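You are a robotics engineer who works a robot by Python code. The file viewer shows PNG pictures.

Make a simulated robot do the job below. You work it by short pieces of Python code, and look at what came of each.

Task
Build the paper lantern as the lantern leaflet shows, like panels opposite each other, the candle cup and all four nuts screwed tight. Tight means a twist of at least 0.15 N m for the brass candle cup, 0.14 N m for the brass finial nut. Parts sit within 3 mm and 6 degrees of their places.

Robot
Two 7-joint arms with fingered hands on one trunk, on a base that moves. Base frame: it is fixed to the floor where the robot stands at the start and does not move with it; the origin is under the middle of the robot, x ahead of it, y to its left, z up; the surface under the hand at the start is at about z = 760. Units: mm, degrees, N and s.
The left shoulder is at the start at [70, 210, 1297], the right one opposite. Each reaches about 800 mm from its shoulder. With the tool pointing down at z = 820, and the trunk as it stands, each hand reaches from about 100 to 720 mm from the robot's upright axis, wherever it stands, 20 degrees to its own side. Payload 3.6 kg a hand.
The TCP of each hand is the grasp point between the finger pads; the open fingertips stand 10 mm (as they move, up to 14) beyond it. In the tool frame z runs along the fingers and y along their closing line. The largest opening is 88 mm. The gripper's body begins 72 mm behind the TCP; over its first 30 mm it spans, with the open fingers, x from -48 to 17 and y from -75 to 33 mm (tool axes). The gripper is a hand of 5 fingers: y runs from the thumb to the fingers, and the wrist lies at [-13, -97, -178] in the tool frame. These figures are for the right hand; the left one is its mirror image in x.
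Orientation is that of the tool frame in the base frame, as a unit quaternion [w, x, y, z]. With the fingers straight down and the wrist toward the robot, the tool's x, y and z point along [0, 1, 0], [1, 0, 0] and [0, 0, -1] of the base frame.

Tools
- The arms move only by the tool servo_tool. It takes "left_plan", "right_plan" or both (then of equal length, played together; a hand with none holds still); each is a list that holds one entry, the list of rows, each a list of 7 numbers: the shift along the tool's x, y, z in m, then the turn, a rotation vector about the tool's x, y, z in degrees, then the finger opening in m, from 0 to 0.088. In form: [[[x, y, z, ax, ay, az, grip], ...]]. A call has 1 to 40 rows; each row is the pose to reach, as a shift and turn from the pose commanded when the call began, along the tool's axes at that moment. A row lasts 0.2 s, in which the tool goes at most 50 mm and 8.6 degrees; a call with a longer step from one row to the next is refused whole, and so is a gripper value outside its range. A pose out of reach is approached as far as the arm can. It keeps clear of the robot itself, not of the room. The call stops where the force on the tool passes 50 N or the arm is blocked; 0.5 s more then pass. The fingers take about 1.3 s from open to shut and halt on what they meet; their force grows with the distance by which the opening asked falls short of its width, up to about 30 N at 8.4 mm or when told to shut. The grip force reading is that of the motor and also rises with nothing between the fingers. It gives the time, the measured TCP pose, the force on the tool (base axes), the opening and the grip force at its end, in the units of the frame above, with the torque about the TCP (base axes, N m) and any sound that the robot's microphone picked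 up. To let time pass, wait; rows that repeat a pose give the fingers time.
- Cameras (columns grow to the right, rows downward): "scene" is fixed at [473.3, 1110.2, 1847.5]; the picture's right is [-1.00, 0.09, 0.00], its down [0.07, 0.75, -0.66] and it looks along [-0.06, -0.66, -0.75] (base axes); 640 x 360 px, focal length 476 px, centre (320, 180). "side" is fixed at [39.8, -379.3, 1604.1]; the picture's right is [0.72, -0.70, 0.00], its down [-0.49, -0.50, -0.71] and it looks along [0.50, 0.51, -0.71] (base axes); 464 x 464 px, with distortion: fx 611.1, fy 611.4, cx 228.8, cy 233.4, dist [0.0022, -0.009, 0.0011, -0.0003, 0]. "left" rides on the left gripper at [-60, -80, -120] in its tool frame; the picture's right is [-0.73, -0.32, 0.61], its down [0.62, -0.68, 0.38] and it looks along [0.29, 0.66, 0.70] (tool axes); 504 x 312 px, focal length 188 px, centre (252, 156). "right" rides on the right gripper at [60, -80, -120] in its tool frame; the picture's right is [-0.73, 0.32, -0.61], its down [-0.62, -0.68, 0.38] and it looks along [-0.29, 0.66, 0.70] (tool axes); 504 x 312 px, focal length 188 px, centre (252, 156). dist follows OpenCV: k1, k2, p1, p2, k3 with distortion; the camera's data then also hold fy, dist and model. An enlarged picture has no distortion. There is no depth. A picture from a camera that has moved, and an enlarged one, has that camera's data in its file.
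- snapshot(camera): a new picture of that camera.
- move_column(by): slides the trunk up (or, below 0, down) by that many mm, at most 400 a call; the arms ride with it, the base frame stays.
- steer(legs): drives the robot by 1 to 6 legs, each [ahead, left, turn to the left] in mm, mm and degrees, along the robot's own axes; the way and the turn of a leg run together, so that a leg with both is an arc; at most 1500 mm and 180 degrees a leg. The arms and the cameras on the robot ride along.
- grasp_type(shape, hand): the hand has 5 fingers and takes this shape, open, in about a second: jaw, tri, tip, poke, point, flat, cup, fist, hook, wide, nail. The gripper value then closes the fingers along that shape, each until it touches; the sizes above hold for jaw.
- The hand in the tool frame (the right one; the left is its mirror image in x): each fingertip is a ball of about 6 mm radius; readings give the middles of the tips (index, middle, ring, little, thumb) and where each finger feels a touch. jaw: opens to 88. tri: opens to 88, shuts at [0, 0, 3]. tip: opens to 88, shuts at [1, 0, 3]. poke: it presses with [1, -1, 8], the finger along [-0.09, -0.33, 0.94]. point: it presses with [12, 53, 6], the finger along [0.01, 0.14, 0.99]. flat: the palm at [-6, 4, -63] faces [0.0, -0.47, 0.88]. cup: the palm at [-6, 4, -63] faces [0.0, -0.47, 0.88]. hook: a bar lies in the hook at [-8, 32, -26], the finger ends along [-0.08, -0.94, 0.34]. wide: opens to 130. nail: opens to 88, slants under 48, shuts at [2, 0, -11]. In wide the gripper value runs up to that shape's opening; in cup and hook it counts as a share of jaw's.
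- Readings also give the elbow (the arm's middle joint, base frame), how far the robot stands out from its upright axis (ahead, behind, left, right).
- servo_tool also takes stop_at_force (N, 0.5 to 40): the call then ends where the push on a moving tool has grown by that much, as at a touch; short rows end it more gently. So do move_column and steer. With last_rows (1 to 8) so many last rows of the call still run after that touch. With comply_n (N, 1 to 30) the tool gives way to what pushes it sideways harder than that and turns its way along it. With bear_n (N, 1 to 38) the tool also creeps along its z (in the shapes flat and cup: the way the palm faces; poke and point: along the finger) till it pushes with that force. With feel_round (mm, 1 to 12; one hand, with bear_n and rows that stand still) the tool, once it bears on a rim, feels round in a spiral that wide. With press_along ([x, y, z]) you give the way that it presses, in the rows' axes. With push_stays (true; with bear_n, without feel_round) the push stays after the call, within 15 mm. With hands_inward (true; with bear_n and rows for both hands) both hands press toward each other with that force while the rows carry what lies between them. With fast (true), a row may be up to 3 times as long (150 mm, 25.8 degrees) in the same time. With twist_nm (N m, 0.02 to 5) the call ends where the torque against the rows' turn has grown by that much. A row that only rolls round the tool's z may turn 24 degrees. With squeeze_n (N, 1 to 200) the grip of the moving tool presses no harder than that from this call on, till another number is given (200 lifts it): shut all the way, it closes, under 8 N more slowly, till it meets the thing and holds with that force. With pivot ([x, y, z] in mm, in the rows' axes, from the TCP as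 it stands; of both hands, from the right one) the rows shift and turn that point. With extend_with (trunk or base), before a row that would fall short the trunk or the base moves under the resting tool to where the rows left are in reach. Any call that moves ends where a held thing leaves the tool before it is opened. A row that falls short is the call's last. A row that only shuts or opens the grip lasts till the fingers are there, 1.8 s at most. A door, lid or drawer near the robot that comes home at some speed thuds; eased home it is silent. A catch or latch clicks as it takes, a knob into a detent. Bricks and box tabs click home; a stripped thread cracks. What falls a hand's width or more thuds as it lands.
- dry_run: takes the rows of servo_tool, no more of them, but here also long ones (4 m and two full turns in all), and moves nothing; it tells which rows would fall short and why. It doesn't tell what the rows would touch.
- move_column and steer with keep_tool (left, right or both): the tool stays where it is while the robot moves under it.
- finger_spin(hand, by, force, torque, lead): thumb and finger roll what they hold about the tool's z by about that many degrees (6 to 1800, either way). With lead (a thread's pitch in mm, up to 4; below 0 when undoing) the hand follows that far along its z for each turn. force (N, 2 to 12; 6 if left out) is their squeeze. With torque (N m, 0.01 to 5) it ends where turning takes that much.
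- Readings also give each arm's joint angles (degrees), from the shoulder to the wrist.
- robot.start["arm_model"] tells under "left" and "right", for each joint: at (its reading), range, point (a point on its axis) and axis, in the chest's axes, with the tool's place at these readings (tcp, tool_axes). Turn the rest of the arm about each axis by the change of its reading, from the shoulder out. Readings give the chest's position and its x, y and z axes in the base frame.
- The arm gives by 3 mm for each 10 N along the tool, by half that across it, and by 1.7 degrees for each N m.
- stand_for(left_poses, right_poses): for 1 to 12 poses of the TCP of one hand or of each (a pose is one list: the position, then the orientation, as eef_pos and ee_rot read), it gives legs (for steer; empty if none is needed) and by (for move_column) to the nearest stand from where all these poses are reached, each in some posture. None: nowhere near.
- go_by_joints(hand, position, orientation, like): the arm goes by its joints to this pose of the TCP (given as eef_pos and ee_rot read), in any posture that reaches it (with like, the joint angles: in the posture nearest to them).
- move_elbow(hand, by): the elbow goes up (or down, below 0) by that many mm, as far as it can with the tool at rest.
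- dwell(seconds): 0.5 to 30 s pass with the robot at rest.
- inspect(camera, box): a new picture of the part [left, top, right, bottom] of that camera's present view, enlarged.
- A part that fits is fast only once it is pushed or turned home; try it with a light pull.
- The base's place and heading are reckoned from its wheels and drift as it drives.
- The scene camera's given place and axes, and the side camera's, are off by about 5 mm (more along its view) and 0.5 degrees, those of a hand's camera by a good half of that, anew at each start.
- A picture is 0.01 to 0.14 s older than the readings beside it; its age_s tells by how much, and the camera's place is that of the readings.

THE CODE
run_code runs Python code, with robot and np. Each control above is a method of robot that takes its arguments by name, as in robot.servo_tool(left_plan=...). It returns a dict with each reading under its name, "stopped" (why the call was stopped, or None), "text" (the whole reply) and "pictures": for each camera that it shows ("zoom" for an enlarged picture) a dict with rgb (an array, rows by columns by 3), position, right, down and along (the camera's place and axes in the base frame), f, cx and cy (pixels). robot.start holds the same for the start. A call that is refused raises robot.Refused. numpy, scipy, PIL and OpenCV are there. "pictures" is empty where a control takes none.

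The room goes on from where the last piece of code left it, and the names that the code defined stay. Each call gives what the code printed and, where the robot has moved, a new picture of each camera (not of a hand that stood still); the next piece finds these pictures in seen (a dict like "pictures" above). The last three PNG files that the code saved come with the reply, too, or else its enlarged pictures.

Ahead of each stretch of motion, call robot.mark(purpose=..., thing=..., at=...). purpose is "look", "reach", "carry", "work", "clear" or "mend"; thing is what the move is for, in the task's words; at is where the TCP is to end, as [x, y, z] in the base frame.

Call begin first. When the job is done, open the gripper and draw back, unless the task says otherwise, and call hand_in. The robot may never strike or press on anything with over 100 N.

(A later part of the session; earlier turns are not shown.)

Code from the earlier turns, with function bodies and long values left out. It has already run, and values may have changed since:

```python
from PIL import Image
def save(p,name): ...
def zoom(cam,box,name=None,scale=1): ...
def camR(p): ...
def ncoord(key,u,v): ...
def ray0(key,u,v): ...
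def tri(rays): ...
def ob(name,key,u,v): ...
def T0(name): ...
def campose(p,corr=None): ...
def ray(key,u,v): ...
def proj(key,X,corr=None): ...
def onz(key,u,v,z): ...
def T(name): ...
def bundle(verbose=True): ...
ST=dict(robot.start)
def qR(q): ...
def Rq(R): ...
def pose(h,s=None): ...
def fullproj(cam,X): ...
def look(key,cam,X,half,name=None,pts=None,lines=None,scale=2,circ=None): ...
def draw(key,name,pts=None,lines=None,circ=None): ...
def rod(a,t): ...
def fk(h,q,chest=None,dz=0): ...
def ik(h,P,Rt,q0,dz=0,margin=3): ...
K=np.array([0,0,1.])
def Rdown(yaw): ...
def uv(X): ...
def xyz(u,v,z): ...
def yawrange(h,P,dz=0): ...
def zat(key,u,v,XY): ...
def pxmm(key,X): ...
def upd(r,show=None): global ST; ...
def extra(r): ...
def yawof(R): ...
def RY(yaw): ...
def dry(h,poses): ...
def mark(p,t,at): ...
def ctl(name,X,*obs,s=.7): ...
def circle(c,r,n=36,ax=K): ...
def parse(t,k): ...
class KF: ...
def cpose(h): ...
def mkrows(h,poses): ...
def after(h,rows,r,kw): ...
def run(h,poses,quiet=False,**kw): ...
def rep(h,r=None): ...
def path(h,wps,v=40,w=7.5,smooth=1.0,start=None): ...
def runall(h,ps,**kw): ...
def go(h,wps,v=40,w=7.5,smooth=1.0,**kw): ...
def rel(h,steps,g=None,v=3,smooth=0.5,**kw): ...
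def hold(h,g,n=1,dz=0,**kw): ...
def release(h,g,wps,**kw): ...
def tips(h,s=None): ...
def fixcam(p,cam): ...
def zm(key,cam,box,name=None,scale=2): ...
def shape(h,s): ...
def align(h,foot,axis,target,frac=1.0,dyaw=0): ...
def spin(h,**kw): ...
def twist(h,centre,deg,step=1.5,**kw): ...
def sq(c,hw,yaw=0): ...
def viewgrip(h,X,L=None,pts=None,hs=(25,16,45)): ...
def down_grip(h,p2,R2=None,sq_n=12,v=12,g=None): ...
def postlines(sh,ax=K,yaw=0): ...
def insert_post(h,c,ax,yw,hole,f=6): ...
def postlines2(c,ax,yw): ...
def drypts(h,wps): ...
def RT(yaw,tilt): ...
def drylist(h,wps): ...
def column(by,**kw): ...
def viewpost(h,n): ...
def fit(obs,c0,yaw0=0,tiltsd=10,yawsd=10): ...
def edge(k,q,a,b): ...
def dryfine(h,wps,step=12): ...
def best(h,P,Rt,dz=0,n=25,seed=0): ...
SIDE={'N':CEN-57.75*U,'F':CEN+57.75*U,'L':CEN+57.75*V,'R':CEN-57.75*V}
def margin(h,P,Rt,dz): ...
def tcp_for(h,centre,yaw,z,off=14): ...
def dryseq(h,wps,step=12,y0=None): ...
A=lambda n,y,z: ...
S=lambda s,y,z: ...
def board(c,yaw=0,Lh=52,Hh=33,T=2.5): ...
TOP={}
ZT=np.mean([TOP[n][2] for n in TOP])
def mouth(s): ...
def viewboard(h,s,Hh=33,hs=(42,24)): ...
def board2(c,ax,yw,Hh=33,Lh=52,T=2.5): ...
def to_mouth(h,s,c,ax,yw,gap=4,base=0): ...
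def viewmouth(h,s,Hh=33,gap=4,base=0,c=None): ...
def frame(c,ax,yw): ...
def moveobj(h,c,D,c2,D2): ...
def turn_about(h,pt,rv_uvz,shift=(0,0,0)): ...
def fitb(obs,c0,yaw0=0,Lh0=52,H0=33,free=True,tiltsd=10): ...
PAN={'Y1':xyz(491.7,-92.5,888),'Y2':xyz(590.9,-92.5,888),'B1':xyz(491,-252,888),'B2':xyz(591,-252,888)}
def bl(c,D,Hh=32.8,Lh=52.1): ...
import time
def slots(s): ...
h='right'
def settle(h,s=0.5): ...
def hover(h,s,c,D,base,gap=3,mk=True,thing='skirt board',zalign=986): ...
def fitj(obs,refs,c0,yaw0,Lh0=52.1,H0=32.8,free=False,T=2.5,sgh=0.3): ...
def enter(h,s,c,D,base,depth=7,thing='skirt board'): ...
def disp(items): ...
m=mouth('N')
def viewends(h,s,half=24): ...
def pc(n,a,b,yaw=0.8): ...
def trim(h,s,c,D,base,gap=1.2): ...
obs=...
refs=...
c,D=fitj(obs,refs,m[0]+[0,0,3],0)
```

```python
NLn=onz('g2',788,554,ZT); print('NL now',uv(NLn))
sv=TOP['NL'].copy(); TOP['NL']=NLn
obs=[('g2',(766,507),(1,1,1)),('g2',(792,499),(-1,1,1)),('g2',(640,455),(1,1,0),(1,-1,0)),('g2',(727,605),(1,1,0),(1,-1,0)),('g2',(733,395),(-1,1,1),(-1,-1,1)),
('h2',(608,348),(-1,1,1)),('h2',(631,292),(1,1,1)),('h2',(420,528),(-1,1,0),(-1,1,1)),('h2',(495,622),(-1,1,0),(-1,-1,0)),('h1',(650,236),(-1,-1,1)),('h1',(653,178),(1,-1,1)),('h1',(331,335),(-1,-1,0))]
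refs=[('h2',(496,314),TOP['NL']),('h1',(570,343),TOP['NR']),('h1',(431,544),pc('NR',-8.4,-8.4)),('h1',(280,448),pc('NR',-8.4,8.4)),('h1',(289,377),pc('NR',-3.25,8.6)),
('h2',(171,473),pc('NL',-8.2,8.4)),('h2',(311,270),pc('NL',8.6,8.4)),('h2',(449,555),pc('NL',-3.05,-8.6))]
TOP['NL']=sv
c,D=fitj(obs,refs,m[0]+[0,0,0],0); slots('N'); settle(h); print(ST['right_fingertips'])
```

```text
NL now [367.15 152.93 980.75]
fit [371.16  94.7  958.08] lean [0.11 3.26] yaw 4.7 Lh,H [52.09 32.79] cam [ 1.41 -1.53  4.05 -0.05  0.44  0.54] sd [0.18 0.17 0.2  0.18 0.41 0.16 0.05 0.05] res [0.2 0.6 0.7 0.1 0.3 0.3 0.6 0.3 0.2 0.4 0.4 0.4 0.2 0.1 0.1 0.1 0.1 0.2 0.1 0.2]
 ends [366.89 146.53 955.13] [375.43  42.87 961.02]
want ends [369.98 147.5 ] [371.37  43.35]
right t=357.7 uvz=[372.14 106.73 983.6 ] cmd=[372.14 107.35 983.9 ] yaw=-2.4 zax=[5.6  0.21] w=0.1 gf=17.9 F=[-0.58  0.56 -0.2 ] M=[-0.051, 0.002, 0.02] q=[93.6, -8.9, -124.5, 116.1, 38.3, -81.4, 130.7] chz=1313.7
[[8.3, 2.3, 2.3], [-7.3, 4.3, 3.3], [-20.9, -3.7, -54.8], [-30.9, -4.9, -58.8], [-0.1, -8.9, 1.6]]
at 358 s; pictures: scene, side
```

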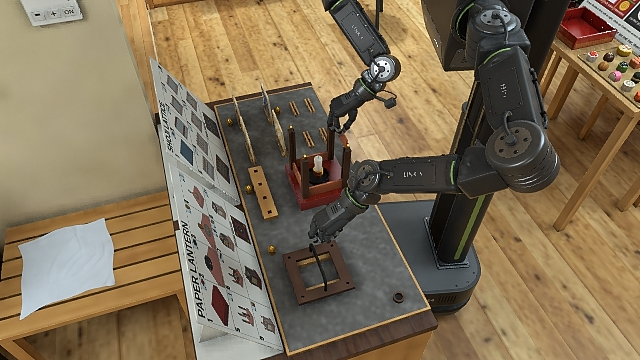

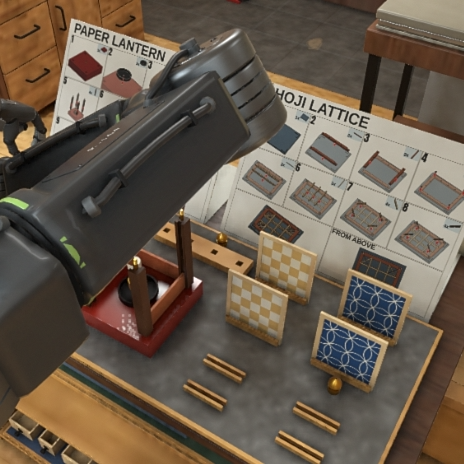

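```python
p2,R2=turn_about(h,c,(0,0,-2.5),(-0.3,0.5,2.5))
p,R=cpose(h); mark('mend','skirt board',p2)
go(h,[(p+[0,0,2.5],None,0,1.5),(p2,R2,0,1.5)],w=1.2,smooth=0.5); time.sleep(1.2); viewends(h,'N')
```

```text
right t=359.2 uvz=[372.79 108.52 988.8 ] cmd=[372.45 107.9  986.77] yaw=-4.9 zax=[ 5.59 -0.03] w=0.1 gf=17.4 F=[0.02 0.1  0.2 ] M=[0.0, -0.041, 0.02] q=[95.8, -10.6, -124.8, 115.8, 41.3, -81.3, 133.8] chz=1312.5
    right joints allow a turn about the tool's z of: [20.0, -210.0] | ['right_touch: [[8.6, -0.4, 3.3], [-8.0, 1.6, 3.0], -, -, [0.6, -5.1, 2.2]]']
at 359 s; pictures: scene, right, side, a.png, b.png, c.png
```

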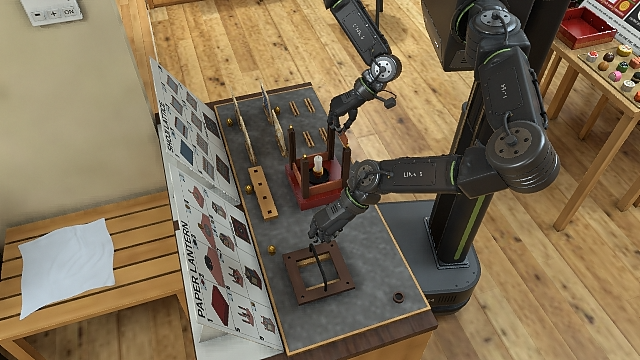

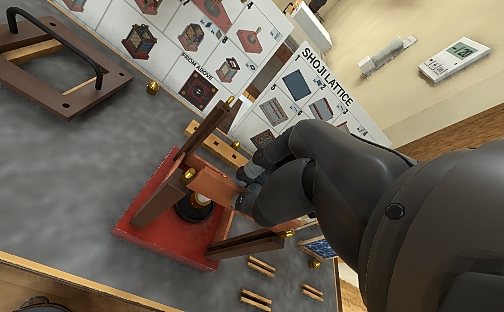

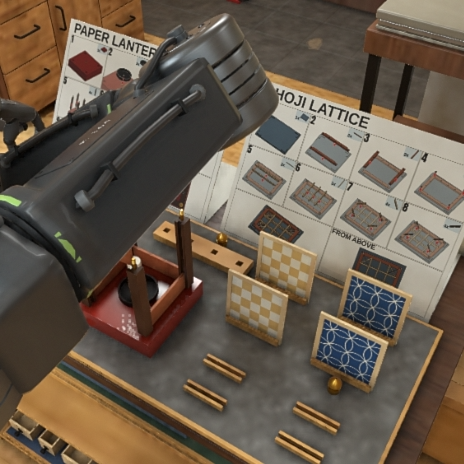

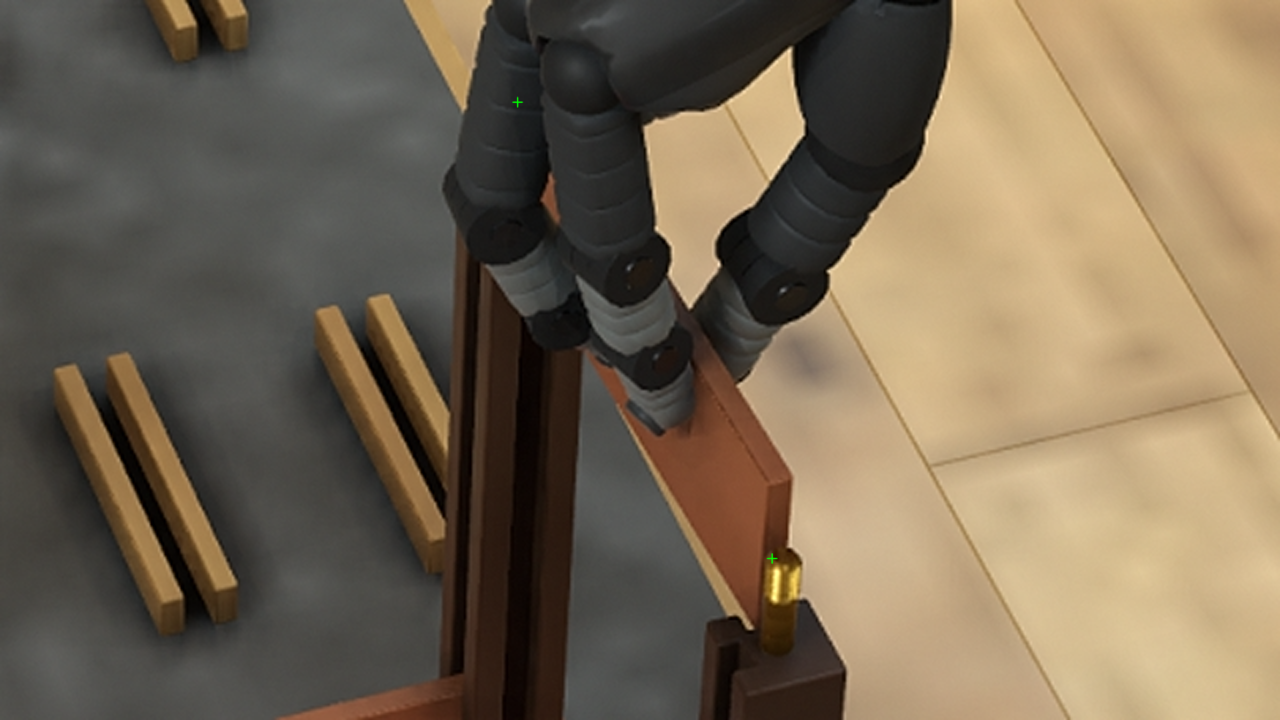

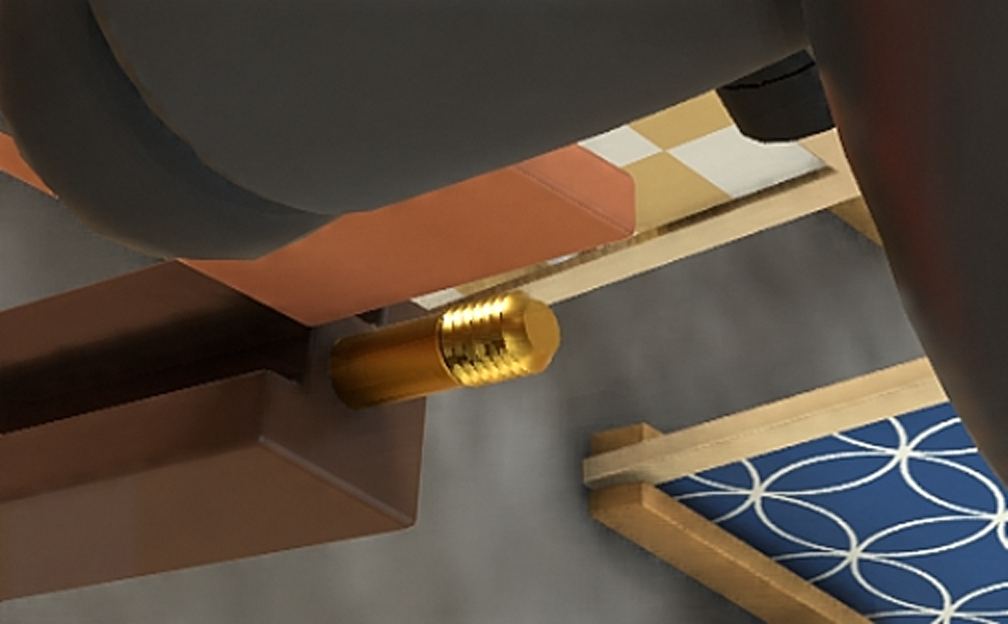

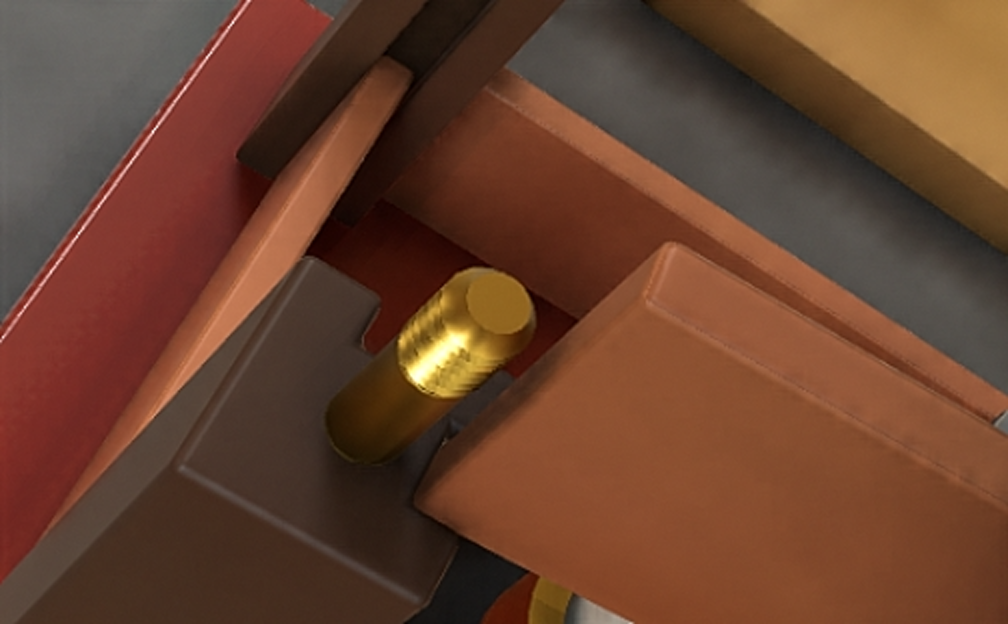

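```python
p2,R2=turn_about(h,c,(0,0,-2.0),(0,0,3.0))
p,R=cpose(h); mark('mend','skirt board',p2)
go(h,[(p+[0,0,2.5],None,0,1.5),(p2,R2,0,1.5)],w=1.2,smooth=0.5); time.sleep(1.5); viewends(h,'N')
```

```text
right t=360.6 uvz=[372.47 110.15 991.2 ] cmd=[372.84 108.15 989.96] yaw=-6.8 zax=[ 5.56 -0.21] w=0.1 gf=18.0 F=[-0.15  0.24 -0.1 ] M=[-0.012, -0.007, -0.02] q=[97.3, -12.2, -125.1, 115.3, 43.9, -81.1, 136.0] chz=1313.4
    right joints allow a turn about the tool's z of: [20.0, -210.0] | ['right_touch: [[6.9, -0.6, 2.9], [-8.4, 0.5, 3.0], -, -, [0.7, -4.7, 2.1]]']
at 361 s; pictures: scene, side, a.png, b.png, c.png
```

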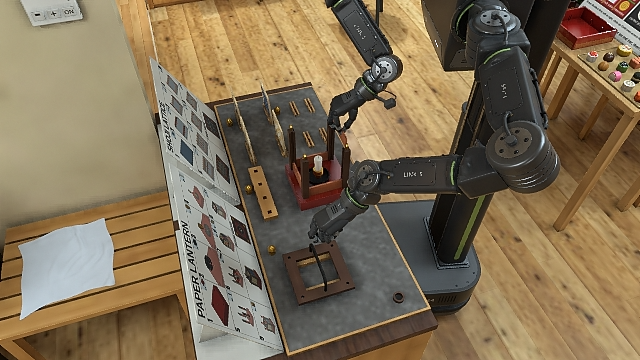

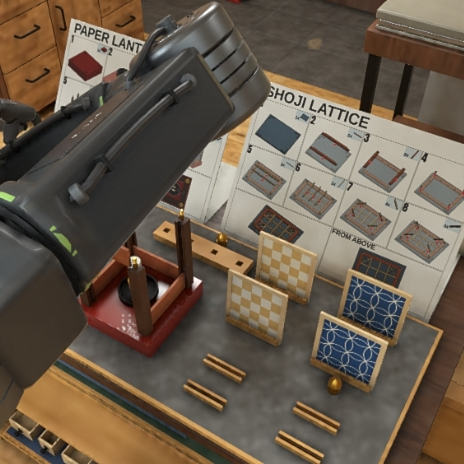

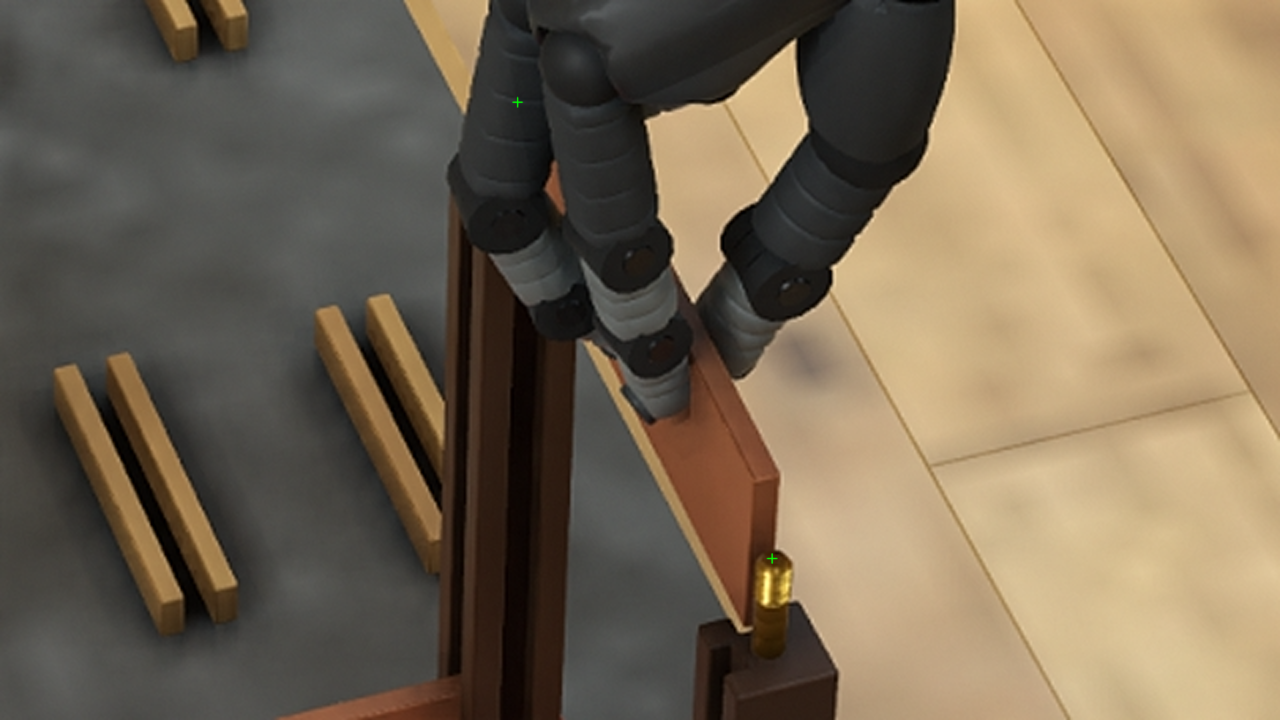

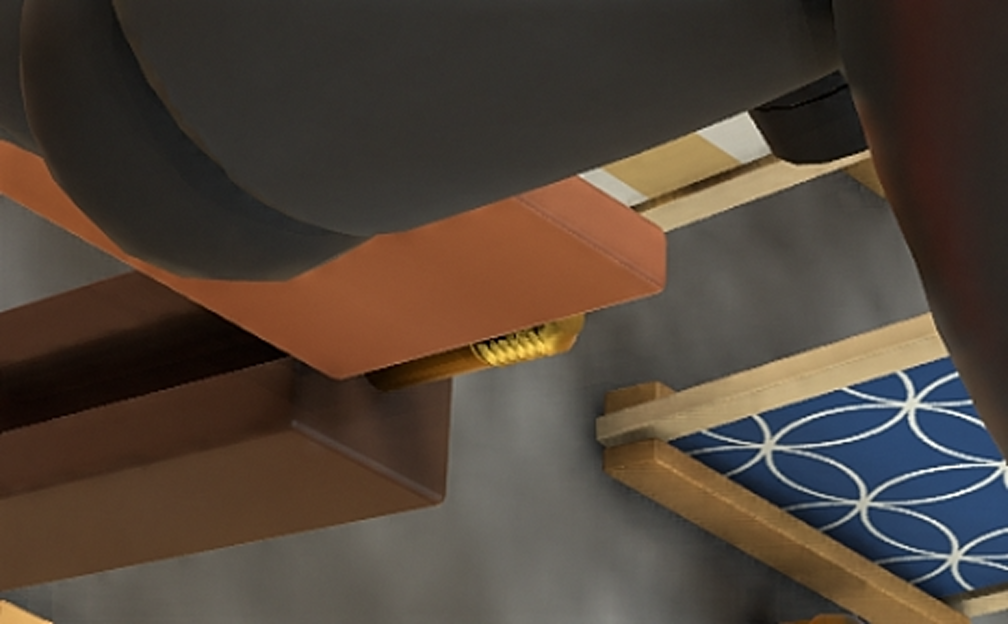

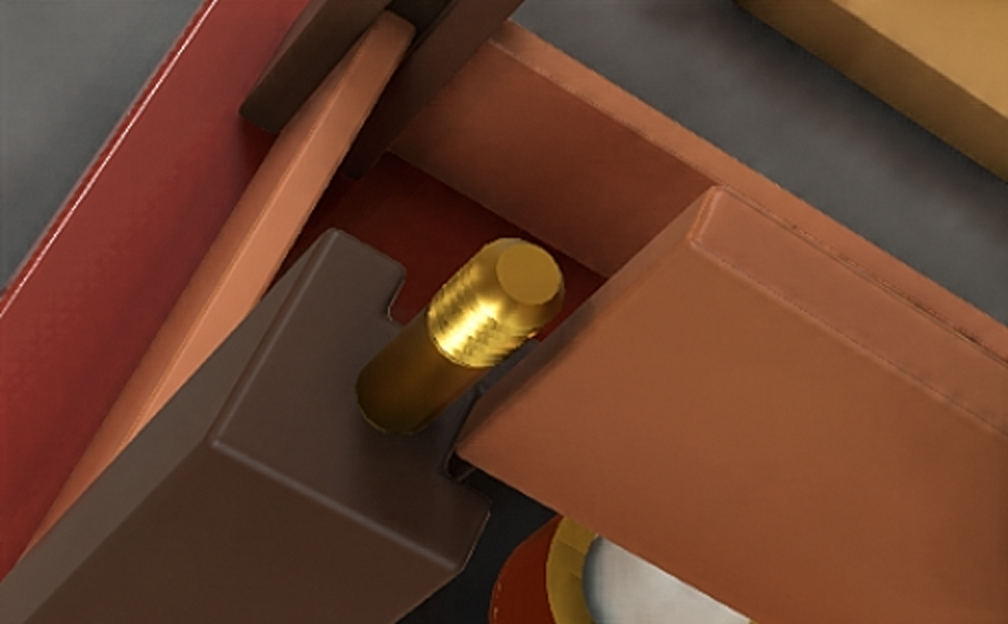

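```python
obs=[('g2',(753,482),(1,1,1)),('g2',(779,476),(-1,1,1)),('g2',(745,627),(1,1,0)),('g2',(645,425),(1,1,0),(1,-1,0)),('g2',(730,377),(-1,1,1),(-1,-1,1)),
('h2',(691,242),(-1,1,1)),('h2',(716,183),(1,1,1)),('h2',(455,455),(-1,1,0)),('h1',(663,291),(-1,-1,1)),('h1',(666,234),(1,-1,1)),('h1',(338,381),(-1,-1,0))]
refs=[('h2',(528,275),TOP['NL']),('h1',(442,502),pc('NR',-8.4,-8.4)),('h1',(292,424),pc('NR',-8.4,8.4)),('h1',(293,357),pc('NR',-3.25,8.6)),
('h2',(214,443),pc('NL',-8.4,8.4)),('h2',(459,573),pc('NL',-8.4,-8.4)),('h2',(333,228),pc('NL',8.4,8.4)),('h2',(492,501),pc('NL',-3.25,-8.6)),('h2',(445,470),pc('NL',-3.25,-4.6))]
c,D=fitj(obs,refs,m[0]+[0,0,3],0); slots('N')
```

```text
fit [369.1   96.51 963.07] lean [0.84 1.06] yaw -0.7 Lh,H [52.1  32.79] cam [-0.04 -1.66  2.04  0.2  -0.03  0.34] sd [0.18 0.19 0.22 0.18 0.4  0.16 0.05 0.05] res [0.3 0.4 0.4 0.4 0.2 0.3 0.3 0.5 0.3 0.5 0.4 0.2 0.3 0.  0.3 0.1 0.3 0.2 0.1 0.4]
 ends [369.7  148.59 962.1 ] [368.49  44.43 964.04]
want ends [369.98 147.5 ] [371.37  43.35]
at 361 s; pictures: none, as the robot has not moved
```

```python
p2,R2=turn_about(h,c,(0,0,1.4),(1.25,-0.85,0.0))
mark('carry','skirt board',p2)
go(h,[(p2,R2,0,1)],w=0.8,smooth=0.5); time.sleep(1.5); viewends(h,'N')
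```

```text
right t=361.4 uvz=[373.9  107.63 988.8 ] cmd=[373.82 107.42 989.81] yaw=-5.5 zax=[ 5.54 -0.1 ] w=0.1 gf=17.4 F=[-0.12  0.34  0.1 ] M=[0.017, -0.015, 0.03] q=[97.4, -11.1, -124.6, 115.9, 43.4, -80.8, 134.5] chz=1309.2
    right joints allow a turn about the tool's z of: [20.0, -210.0] | ['right_touch: [[6.6, -1.1, 2.4], [-7.7, 0.8, 3.3], -, -, [0.4, -4.9, 2.2]]']
at 361 s; pictures: scene, side, a.png, b.png, c.png
```

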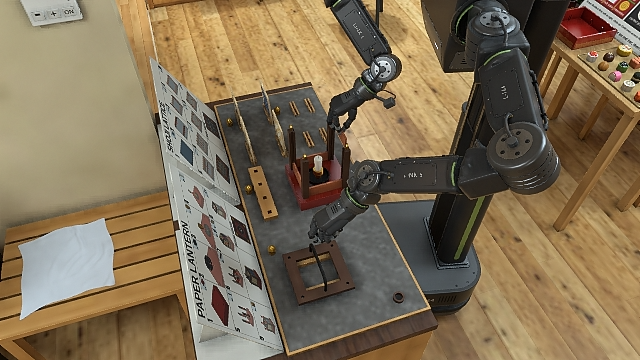

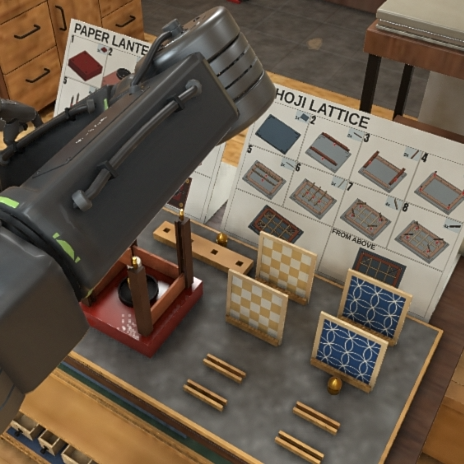

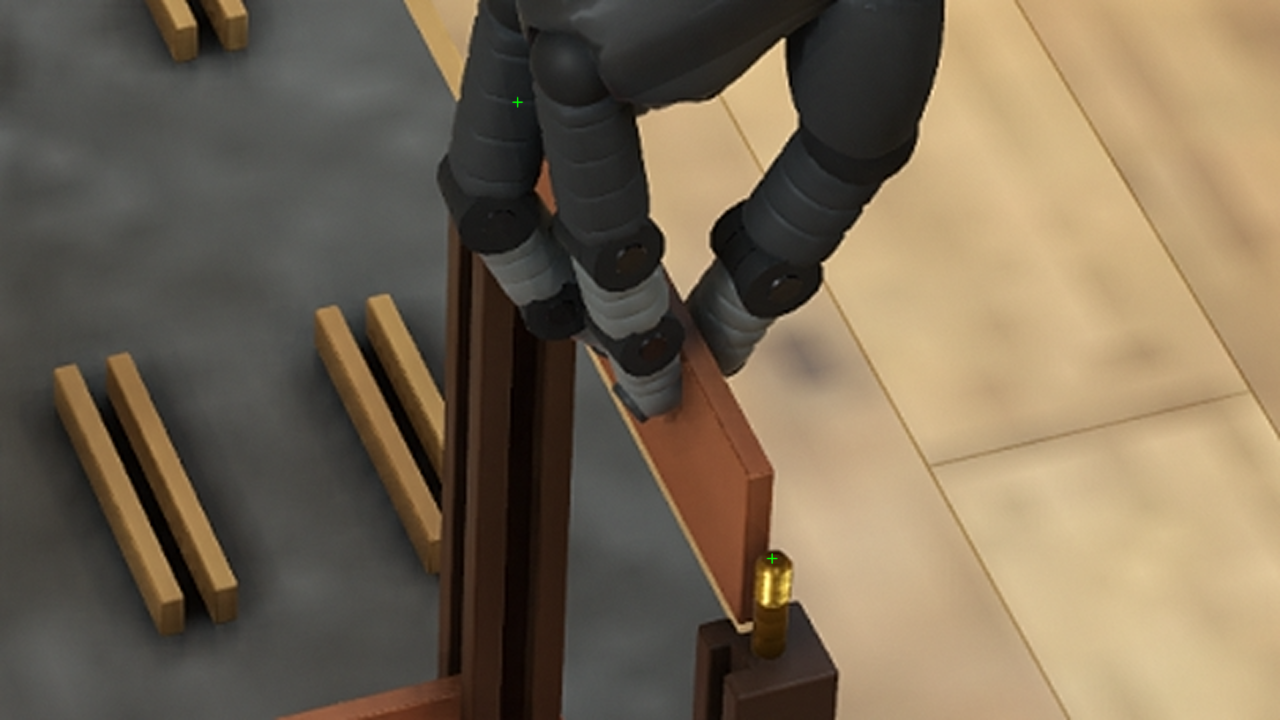

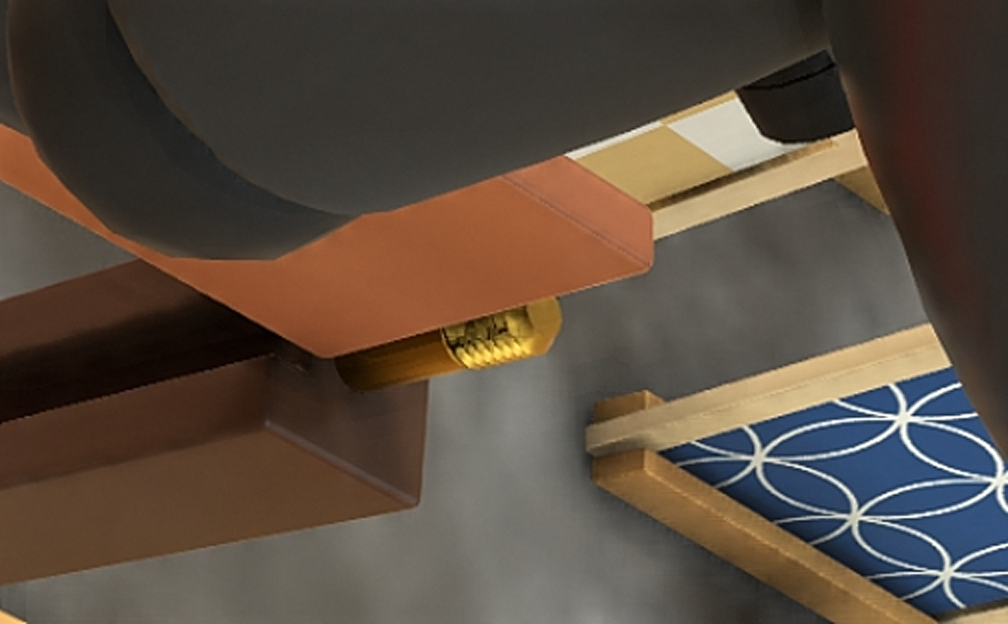

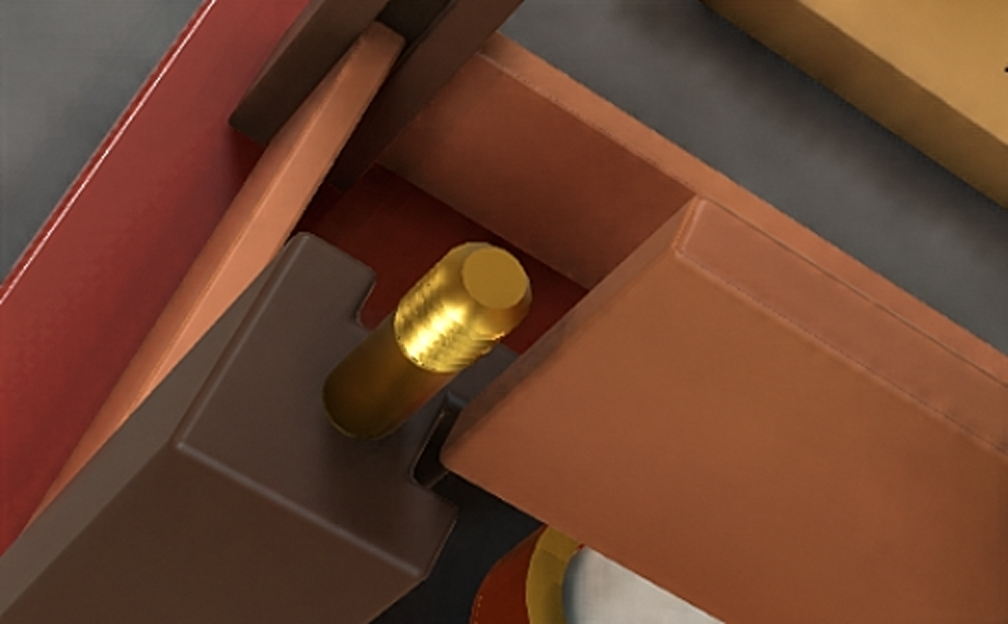

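```python
obs=[('g2',(747,476),(1,1,1)),('g2',(773,470),(-1,1,1)),('g2',(739,625),(1,1,0)),('g2',(636,422),(1,1,0),(1,-1,0)),('g2',(722,375),(-1,1,1),(-1,-1,1)),
('h2',(676,253),(-1,1,1)),('h2',(701,194),(1,1,1)),('h2',(439,464),(-1,1,0)),('h1',(650,269),(-1,-1,1)),('h1',(653,211),(1,-1,1)),('h1',(324,360),(-1,-1,0))]
refs=[('h2',(493,278),TOP['NL']),('h1',(543,320),TOP['NR']),('h1',(417,506),pc('NR',-8.4,-8.4)),('h1',(266,425),pc('NR',-8.4,8.4)),('h1',(270,355),pc('NR',-3.25,8.6)),
('h2',(178,445),pc('NL',-8.4,8.4)),('h2',(424,578),pc('NL',-8.4,-8.4)),('h2',(303,232),pc('NL',8.4,8.4)),('h2',(458,508),pc('NL',-3.25,-8.6)),('h2',(412,476),pc('NL',-3.25,-4.6))]
c,D=fitj(obs,refs,m[0]+[0,0,3],0); slots('N')
```

```text
fit [370.5   95.44 962.9 ] lean [1.14 0.81] yaw 0.4 Lh,H [52.09 32.79] cam [ 1.17 -2.93  2.87  0.58  0.15  0.21] sd [0.18 0.18 0.21 0.17 0.4  0.15 0.05 0.05] res [0.3 0.3 0.4 0.6 0.2 0.2 0.4 0.5 0.3 0.4 0.3 0.3 0.4 0.1 0.1 0.4 0.2 0.3 0.2 0.1 0.4]
 ends [370.08 147.52 962.17] [370.91  43.35 963.63]
want ends [369.98 147.5 ] [371.37  43.35]
at 361 s; pictures: none, as the robot has not moved
```

```python
rel(h,[(0.1,0,-6,2)]); time.sleep(1); viewends(h,'N')
```

```text
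right t=362.9 uvz=[373.56 107.92 984.3 ] cmd=[373.88 107.48 983.87] yaw=-5.4 zax=[ 5.52 -0.08] w=0.1 gf=17.7 F=[-0.29 -0.34 -0.1 ] M=[0.003, -0.032, -0.02] q=[96.6, -11.1, -125.4, 115.5, 42.1, -80.3, 134.8] chz=1309.2
    right joints allow a turn about the tool's z of: [20.0, -210.0] | ['right_touch: [[7.0, -0.4, 3.5], [-7.4, 1.1, 3.4], -, -, [0.0, -4.6, 1.8]]']
at 363 s; pictures: scene, right, side, a.png, b.png, c.png
```

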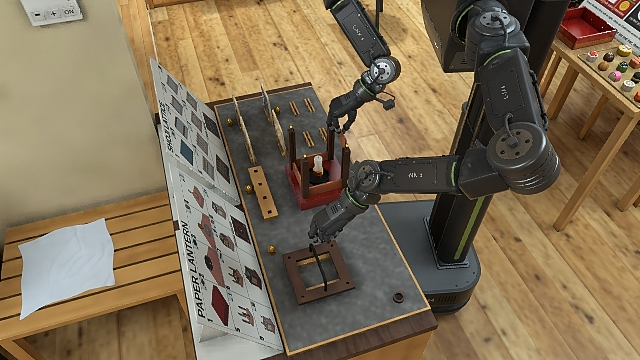

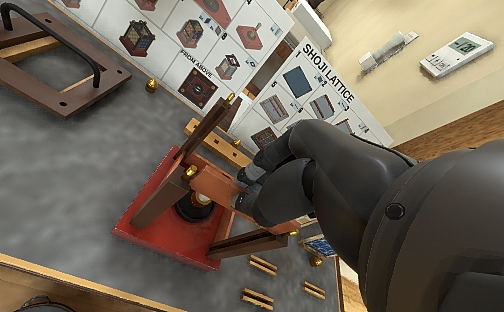

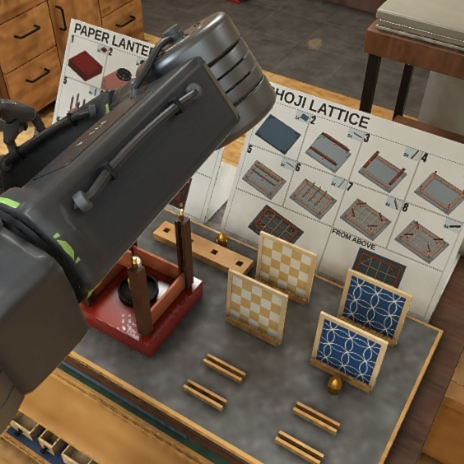

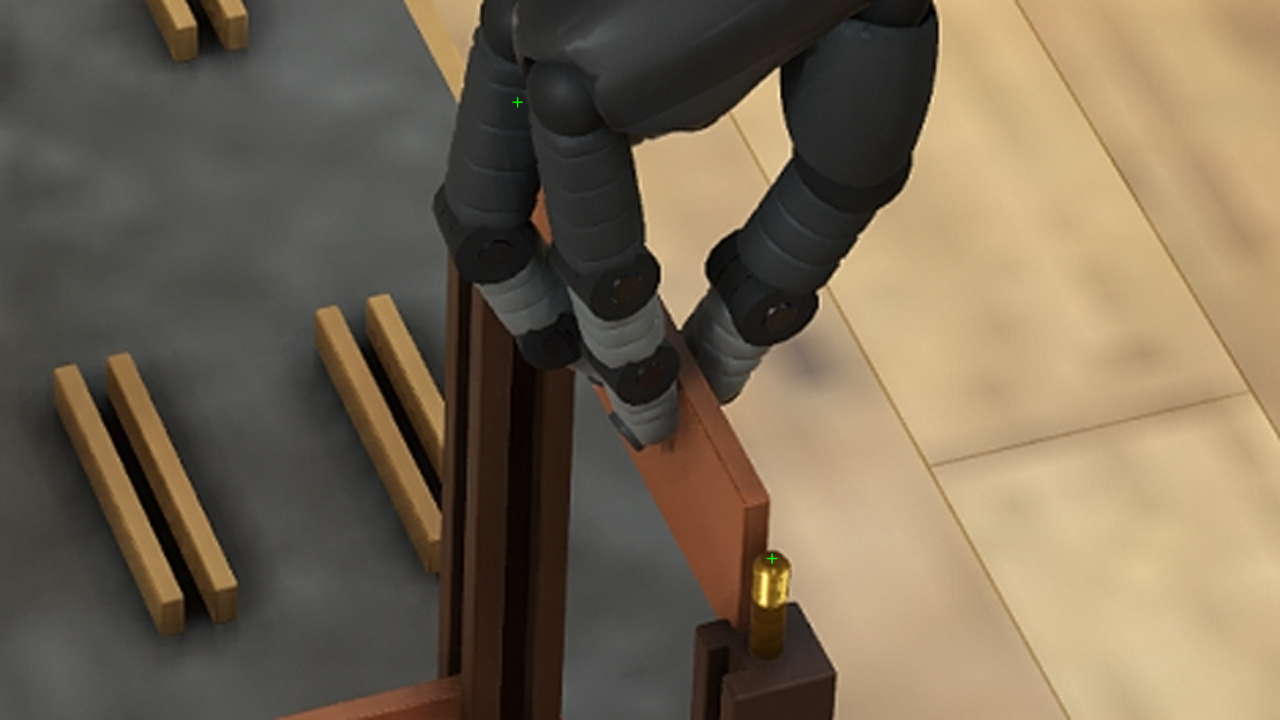

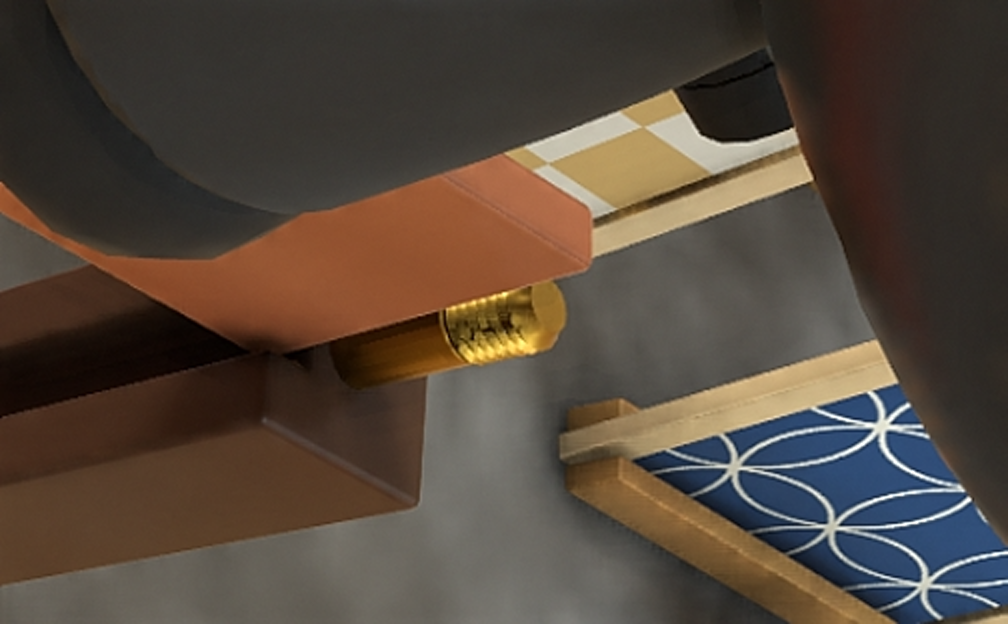

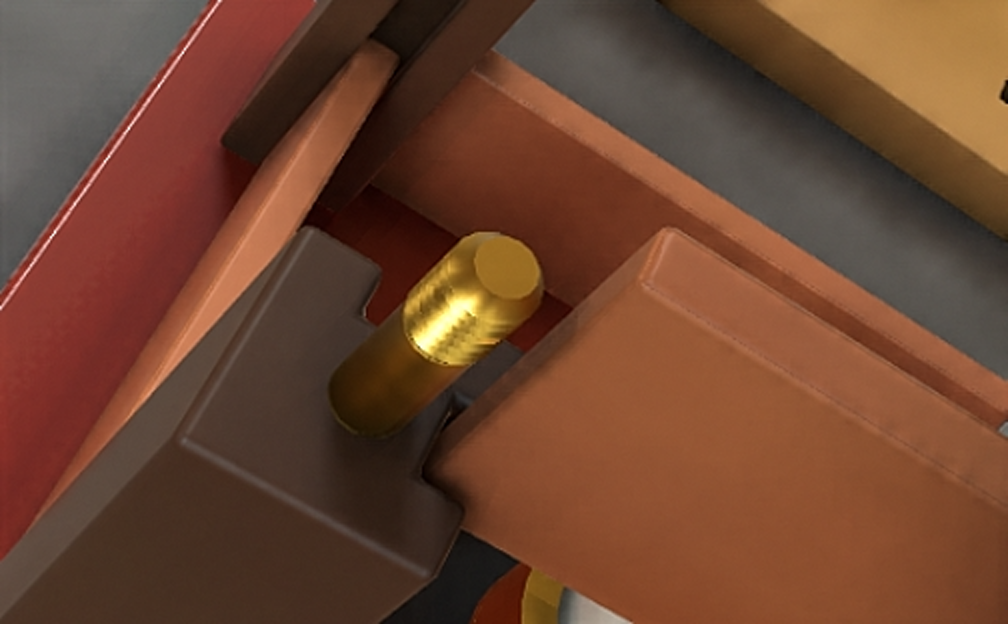

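```python
p,R=cpose(h); p2=np.r_[(p+xyz(-0.4,0,0))[:2],838.0]
mark('carry','skirt board',p2)
ps=path(h,[(p2+[0,0,8],None,0,5),(p2,None,0,2.5)],smooth=0.6)
r=dry(h,ps)
if 'every row' in r['text']: r=run(h,ps,stop_at_force=5)
X=SIDE['N']+[0,0,20]
look('f1','side',X,60,'a.png');look('f2','scene',X,30,'b.png');look('f3',h,X,80,'c.png')
```

```text
dry 32 : every row is in reach | right fingertips at the last pose, as now bent (base frame): [[337.0, 201.0, 836.0], [341.0, 187.0, 836.0], [330.0, 171.0, 893.0], [330.0, 161.0, 896.0], [327.0, 193.0, 836.0]]
right t=369.8 uvz=[373.47 107.12 839.8 ] cmd=[373.5  107.43 838.12] yaw=-5.4 zax=[ 5.54 -0.08] w=0.1 gf=18.4 F=[0.07 0.29 2.5 ] M=[0.012, 0.007, -0.03] q=[58.8, -2.1, -122.1, 93.5, 11.6, -81.1, 116.7] chz=1313.3
    right joints allow a turn about the tool's z of: [0.0, -170.0] | ['right_touch: [[5.9, -0.9, 2.8], [-6.9, 0.4, 3.3], -, -, [-0.6, -5.3, 1.7]]']
at 370 s; pictures: scene, right, side, a.png, b.png, c.png
```

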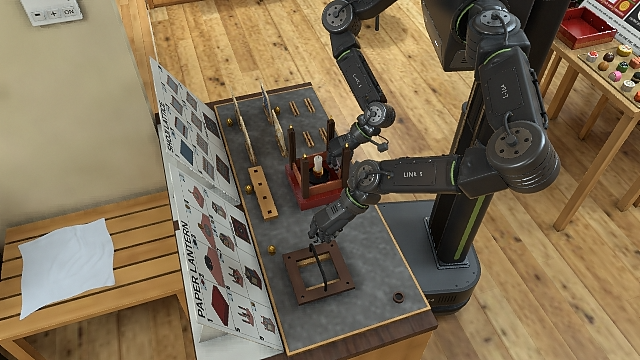

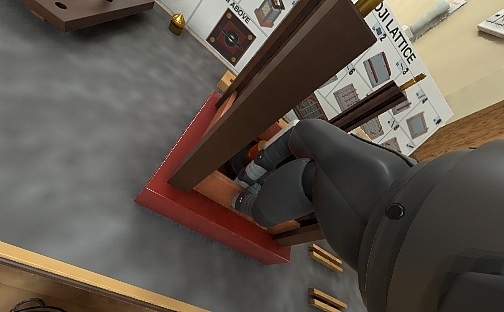

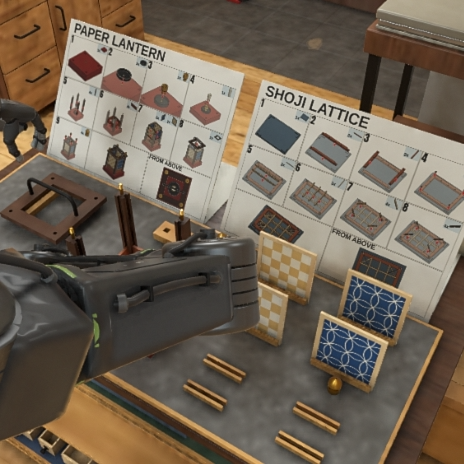

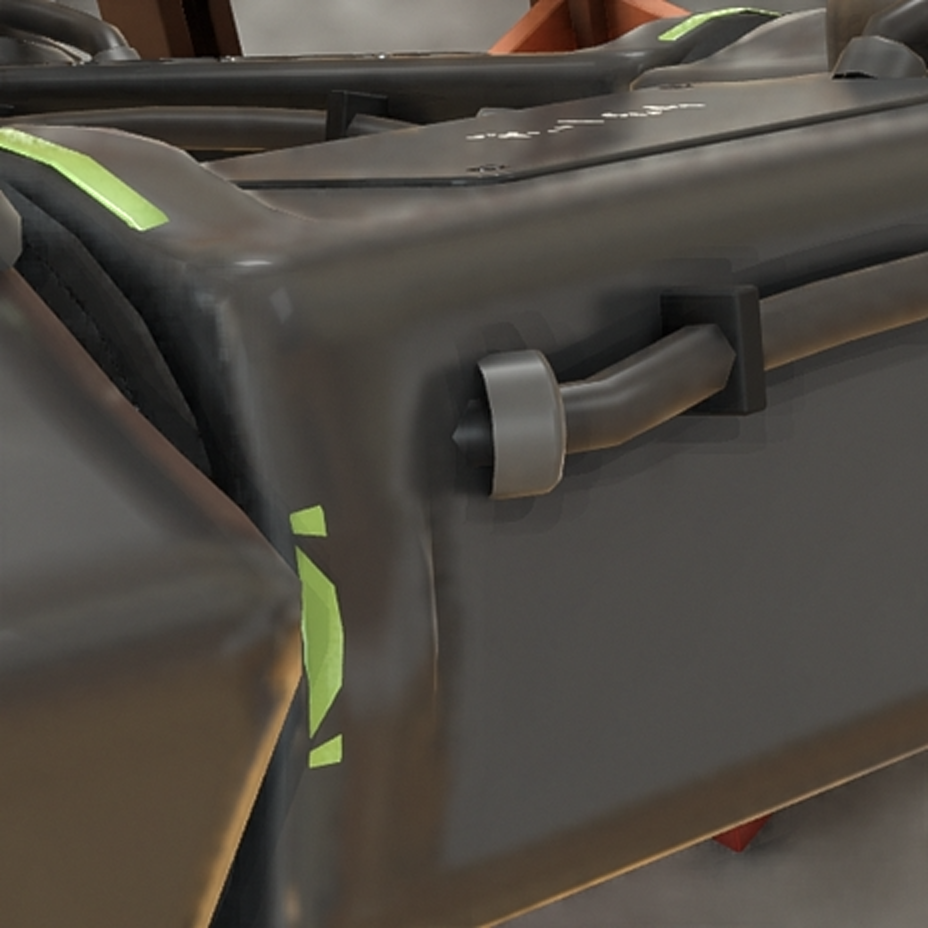

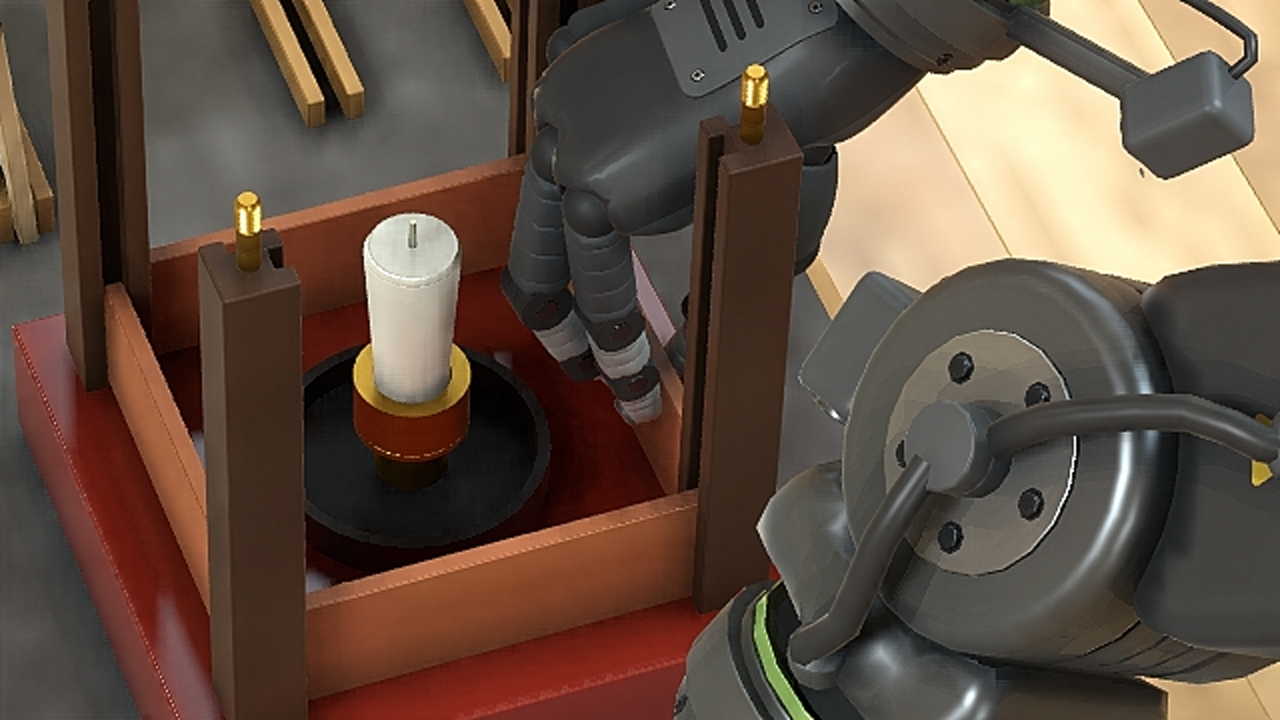

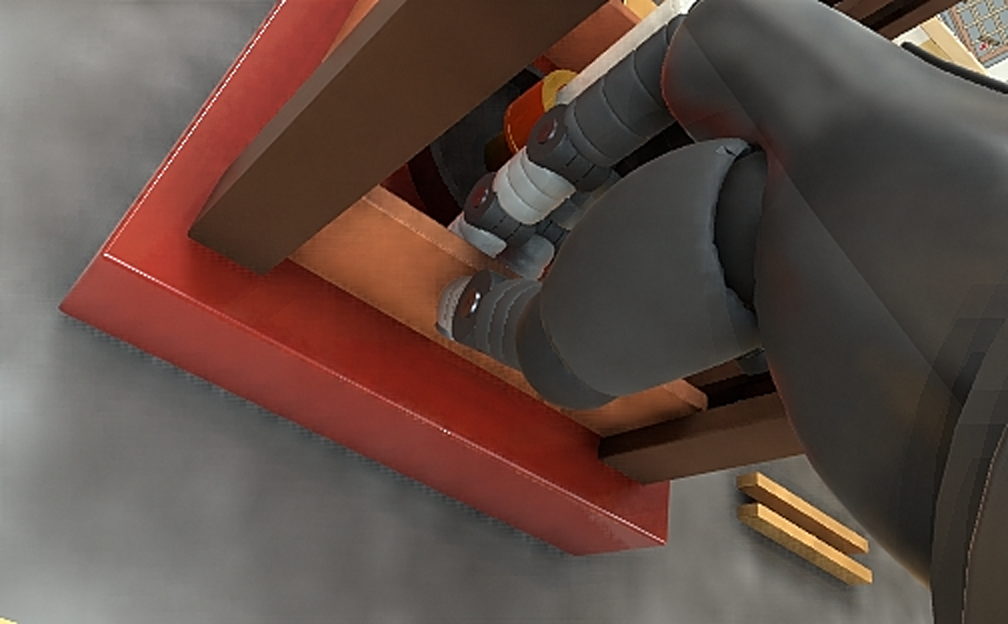

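```python
def mosaic(keys,name,lines=None,size=640):
    ims=[]
    for k in keys:
        draw(k,'tmp.png',lines=lines.get(k) if lines else None); ims.append(np.array(Image.open('tmp.png')))
    H=max(i.shape[0] for i in ims); ims=[np.pad(i,((0,H-i.shape[0]),(0,0),(0,0))) for i in ims]
    Image.fromarray(np.hstack(ims)).save(name)
import os
draw('PY1s','a.png',lines=board(PAN['Y1'],Lh=51.7,Hh=113)); draw('PY1c','b.png',lines=board(PAN['Y1'],Lh=51.7,Hh=113)+board(PAN['Y2'],Lh=51.7,Hh=113)); draw('PB2s','c.png',lines=board(PAN['B2'],Lh=51.7,Hh=113)+board(PAN['B1'],Lh=51.7,Hh=113))
```

```text
at 370 s; pictures: a.png, b.png, c.png
```

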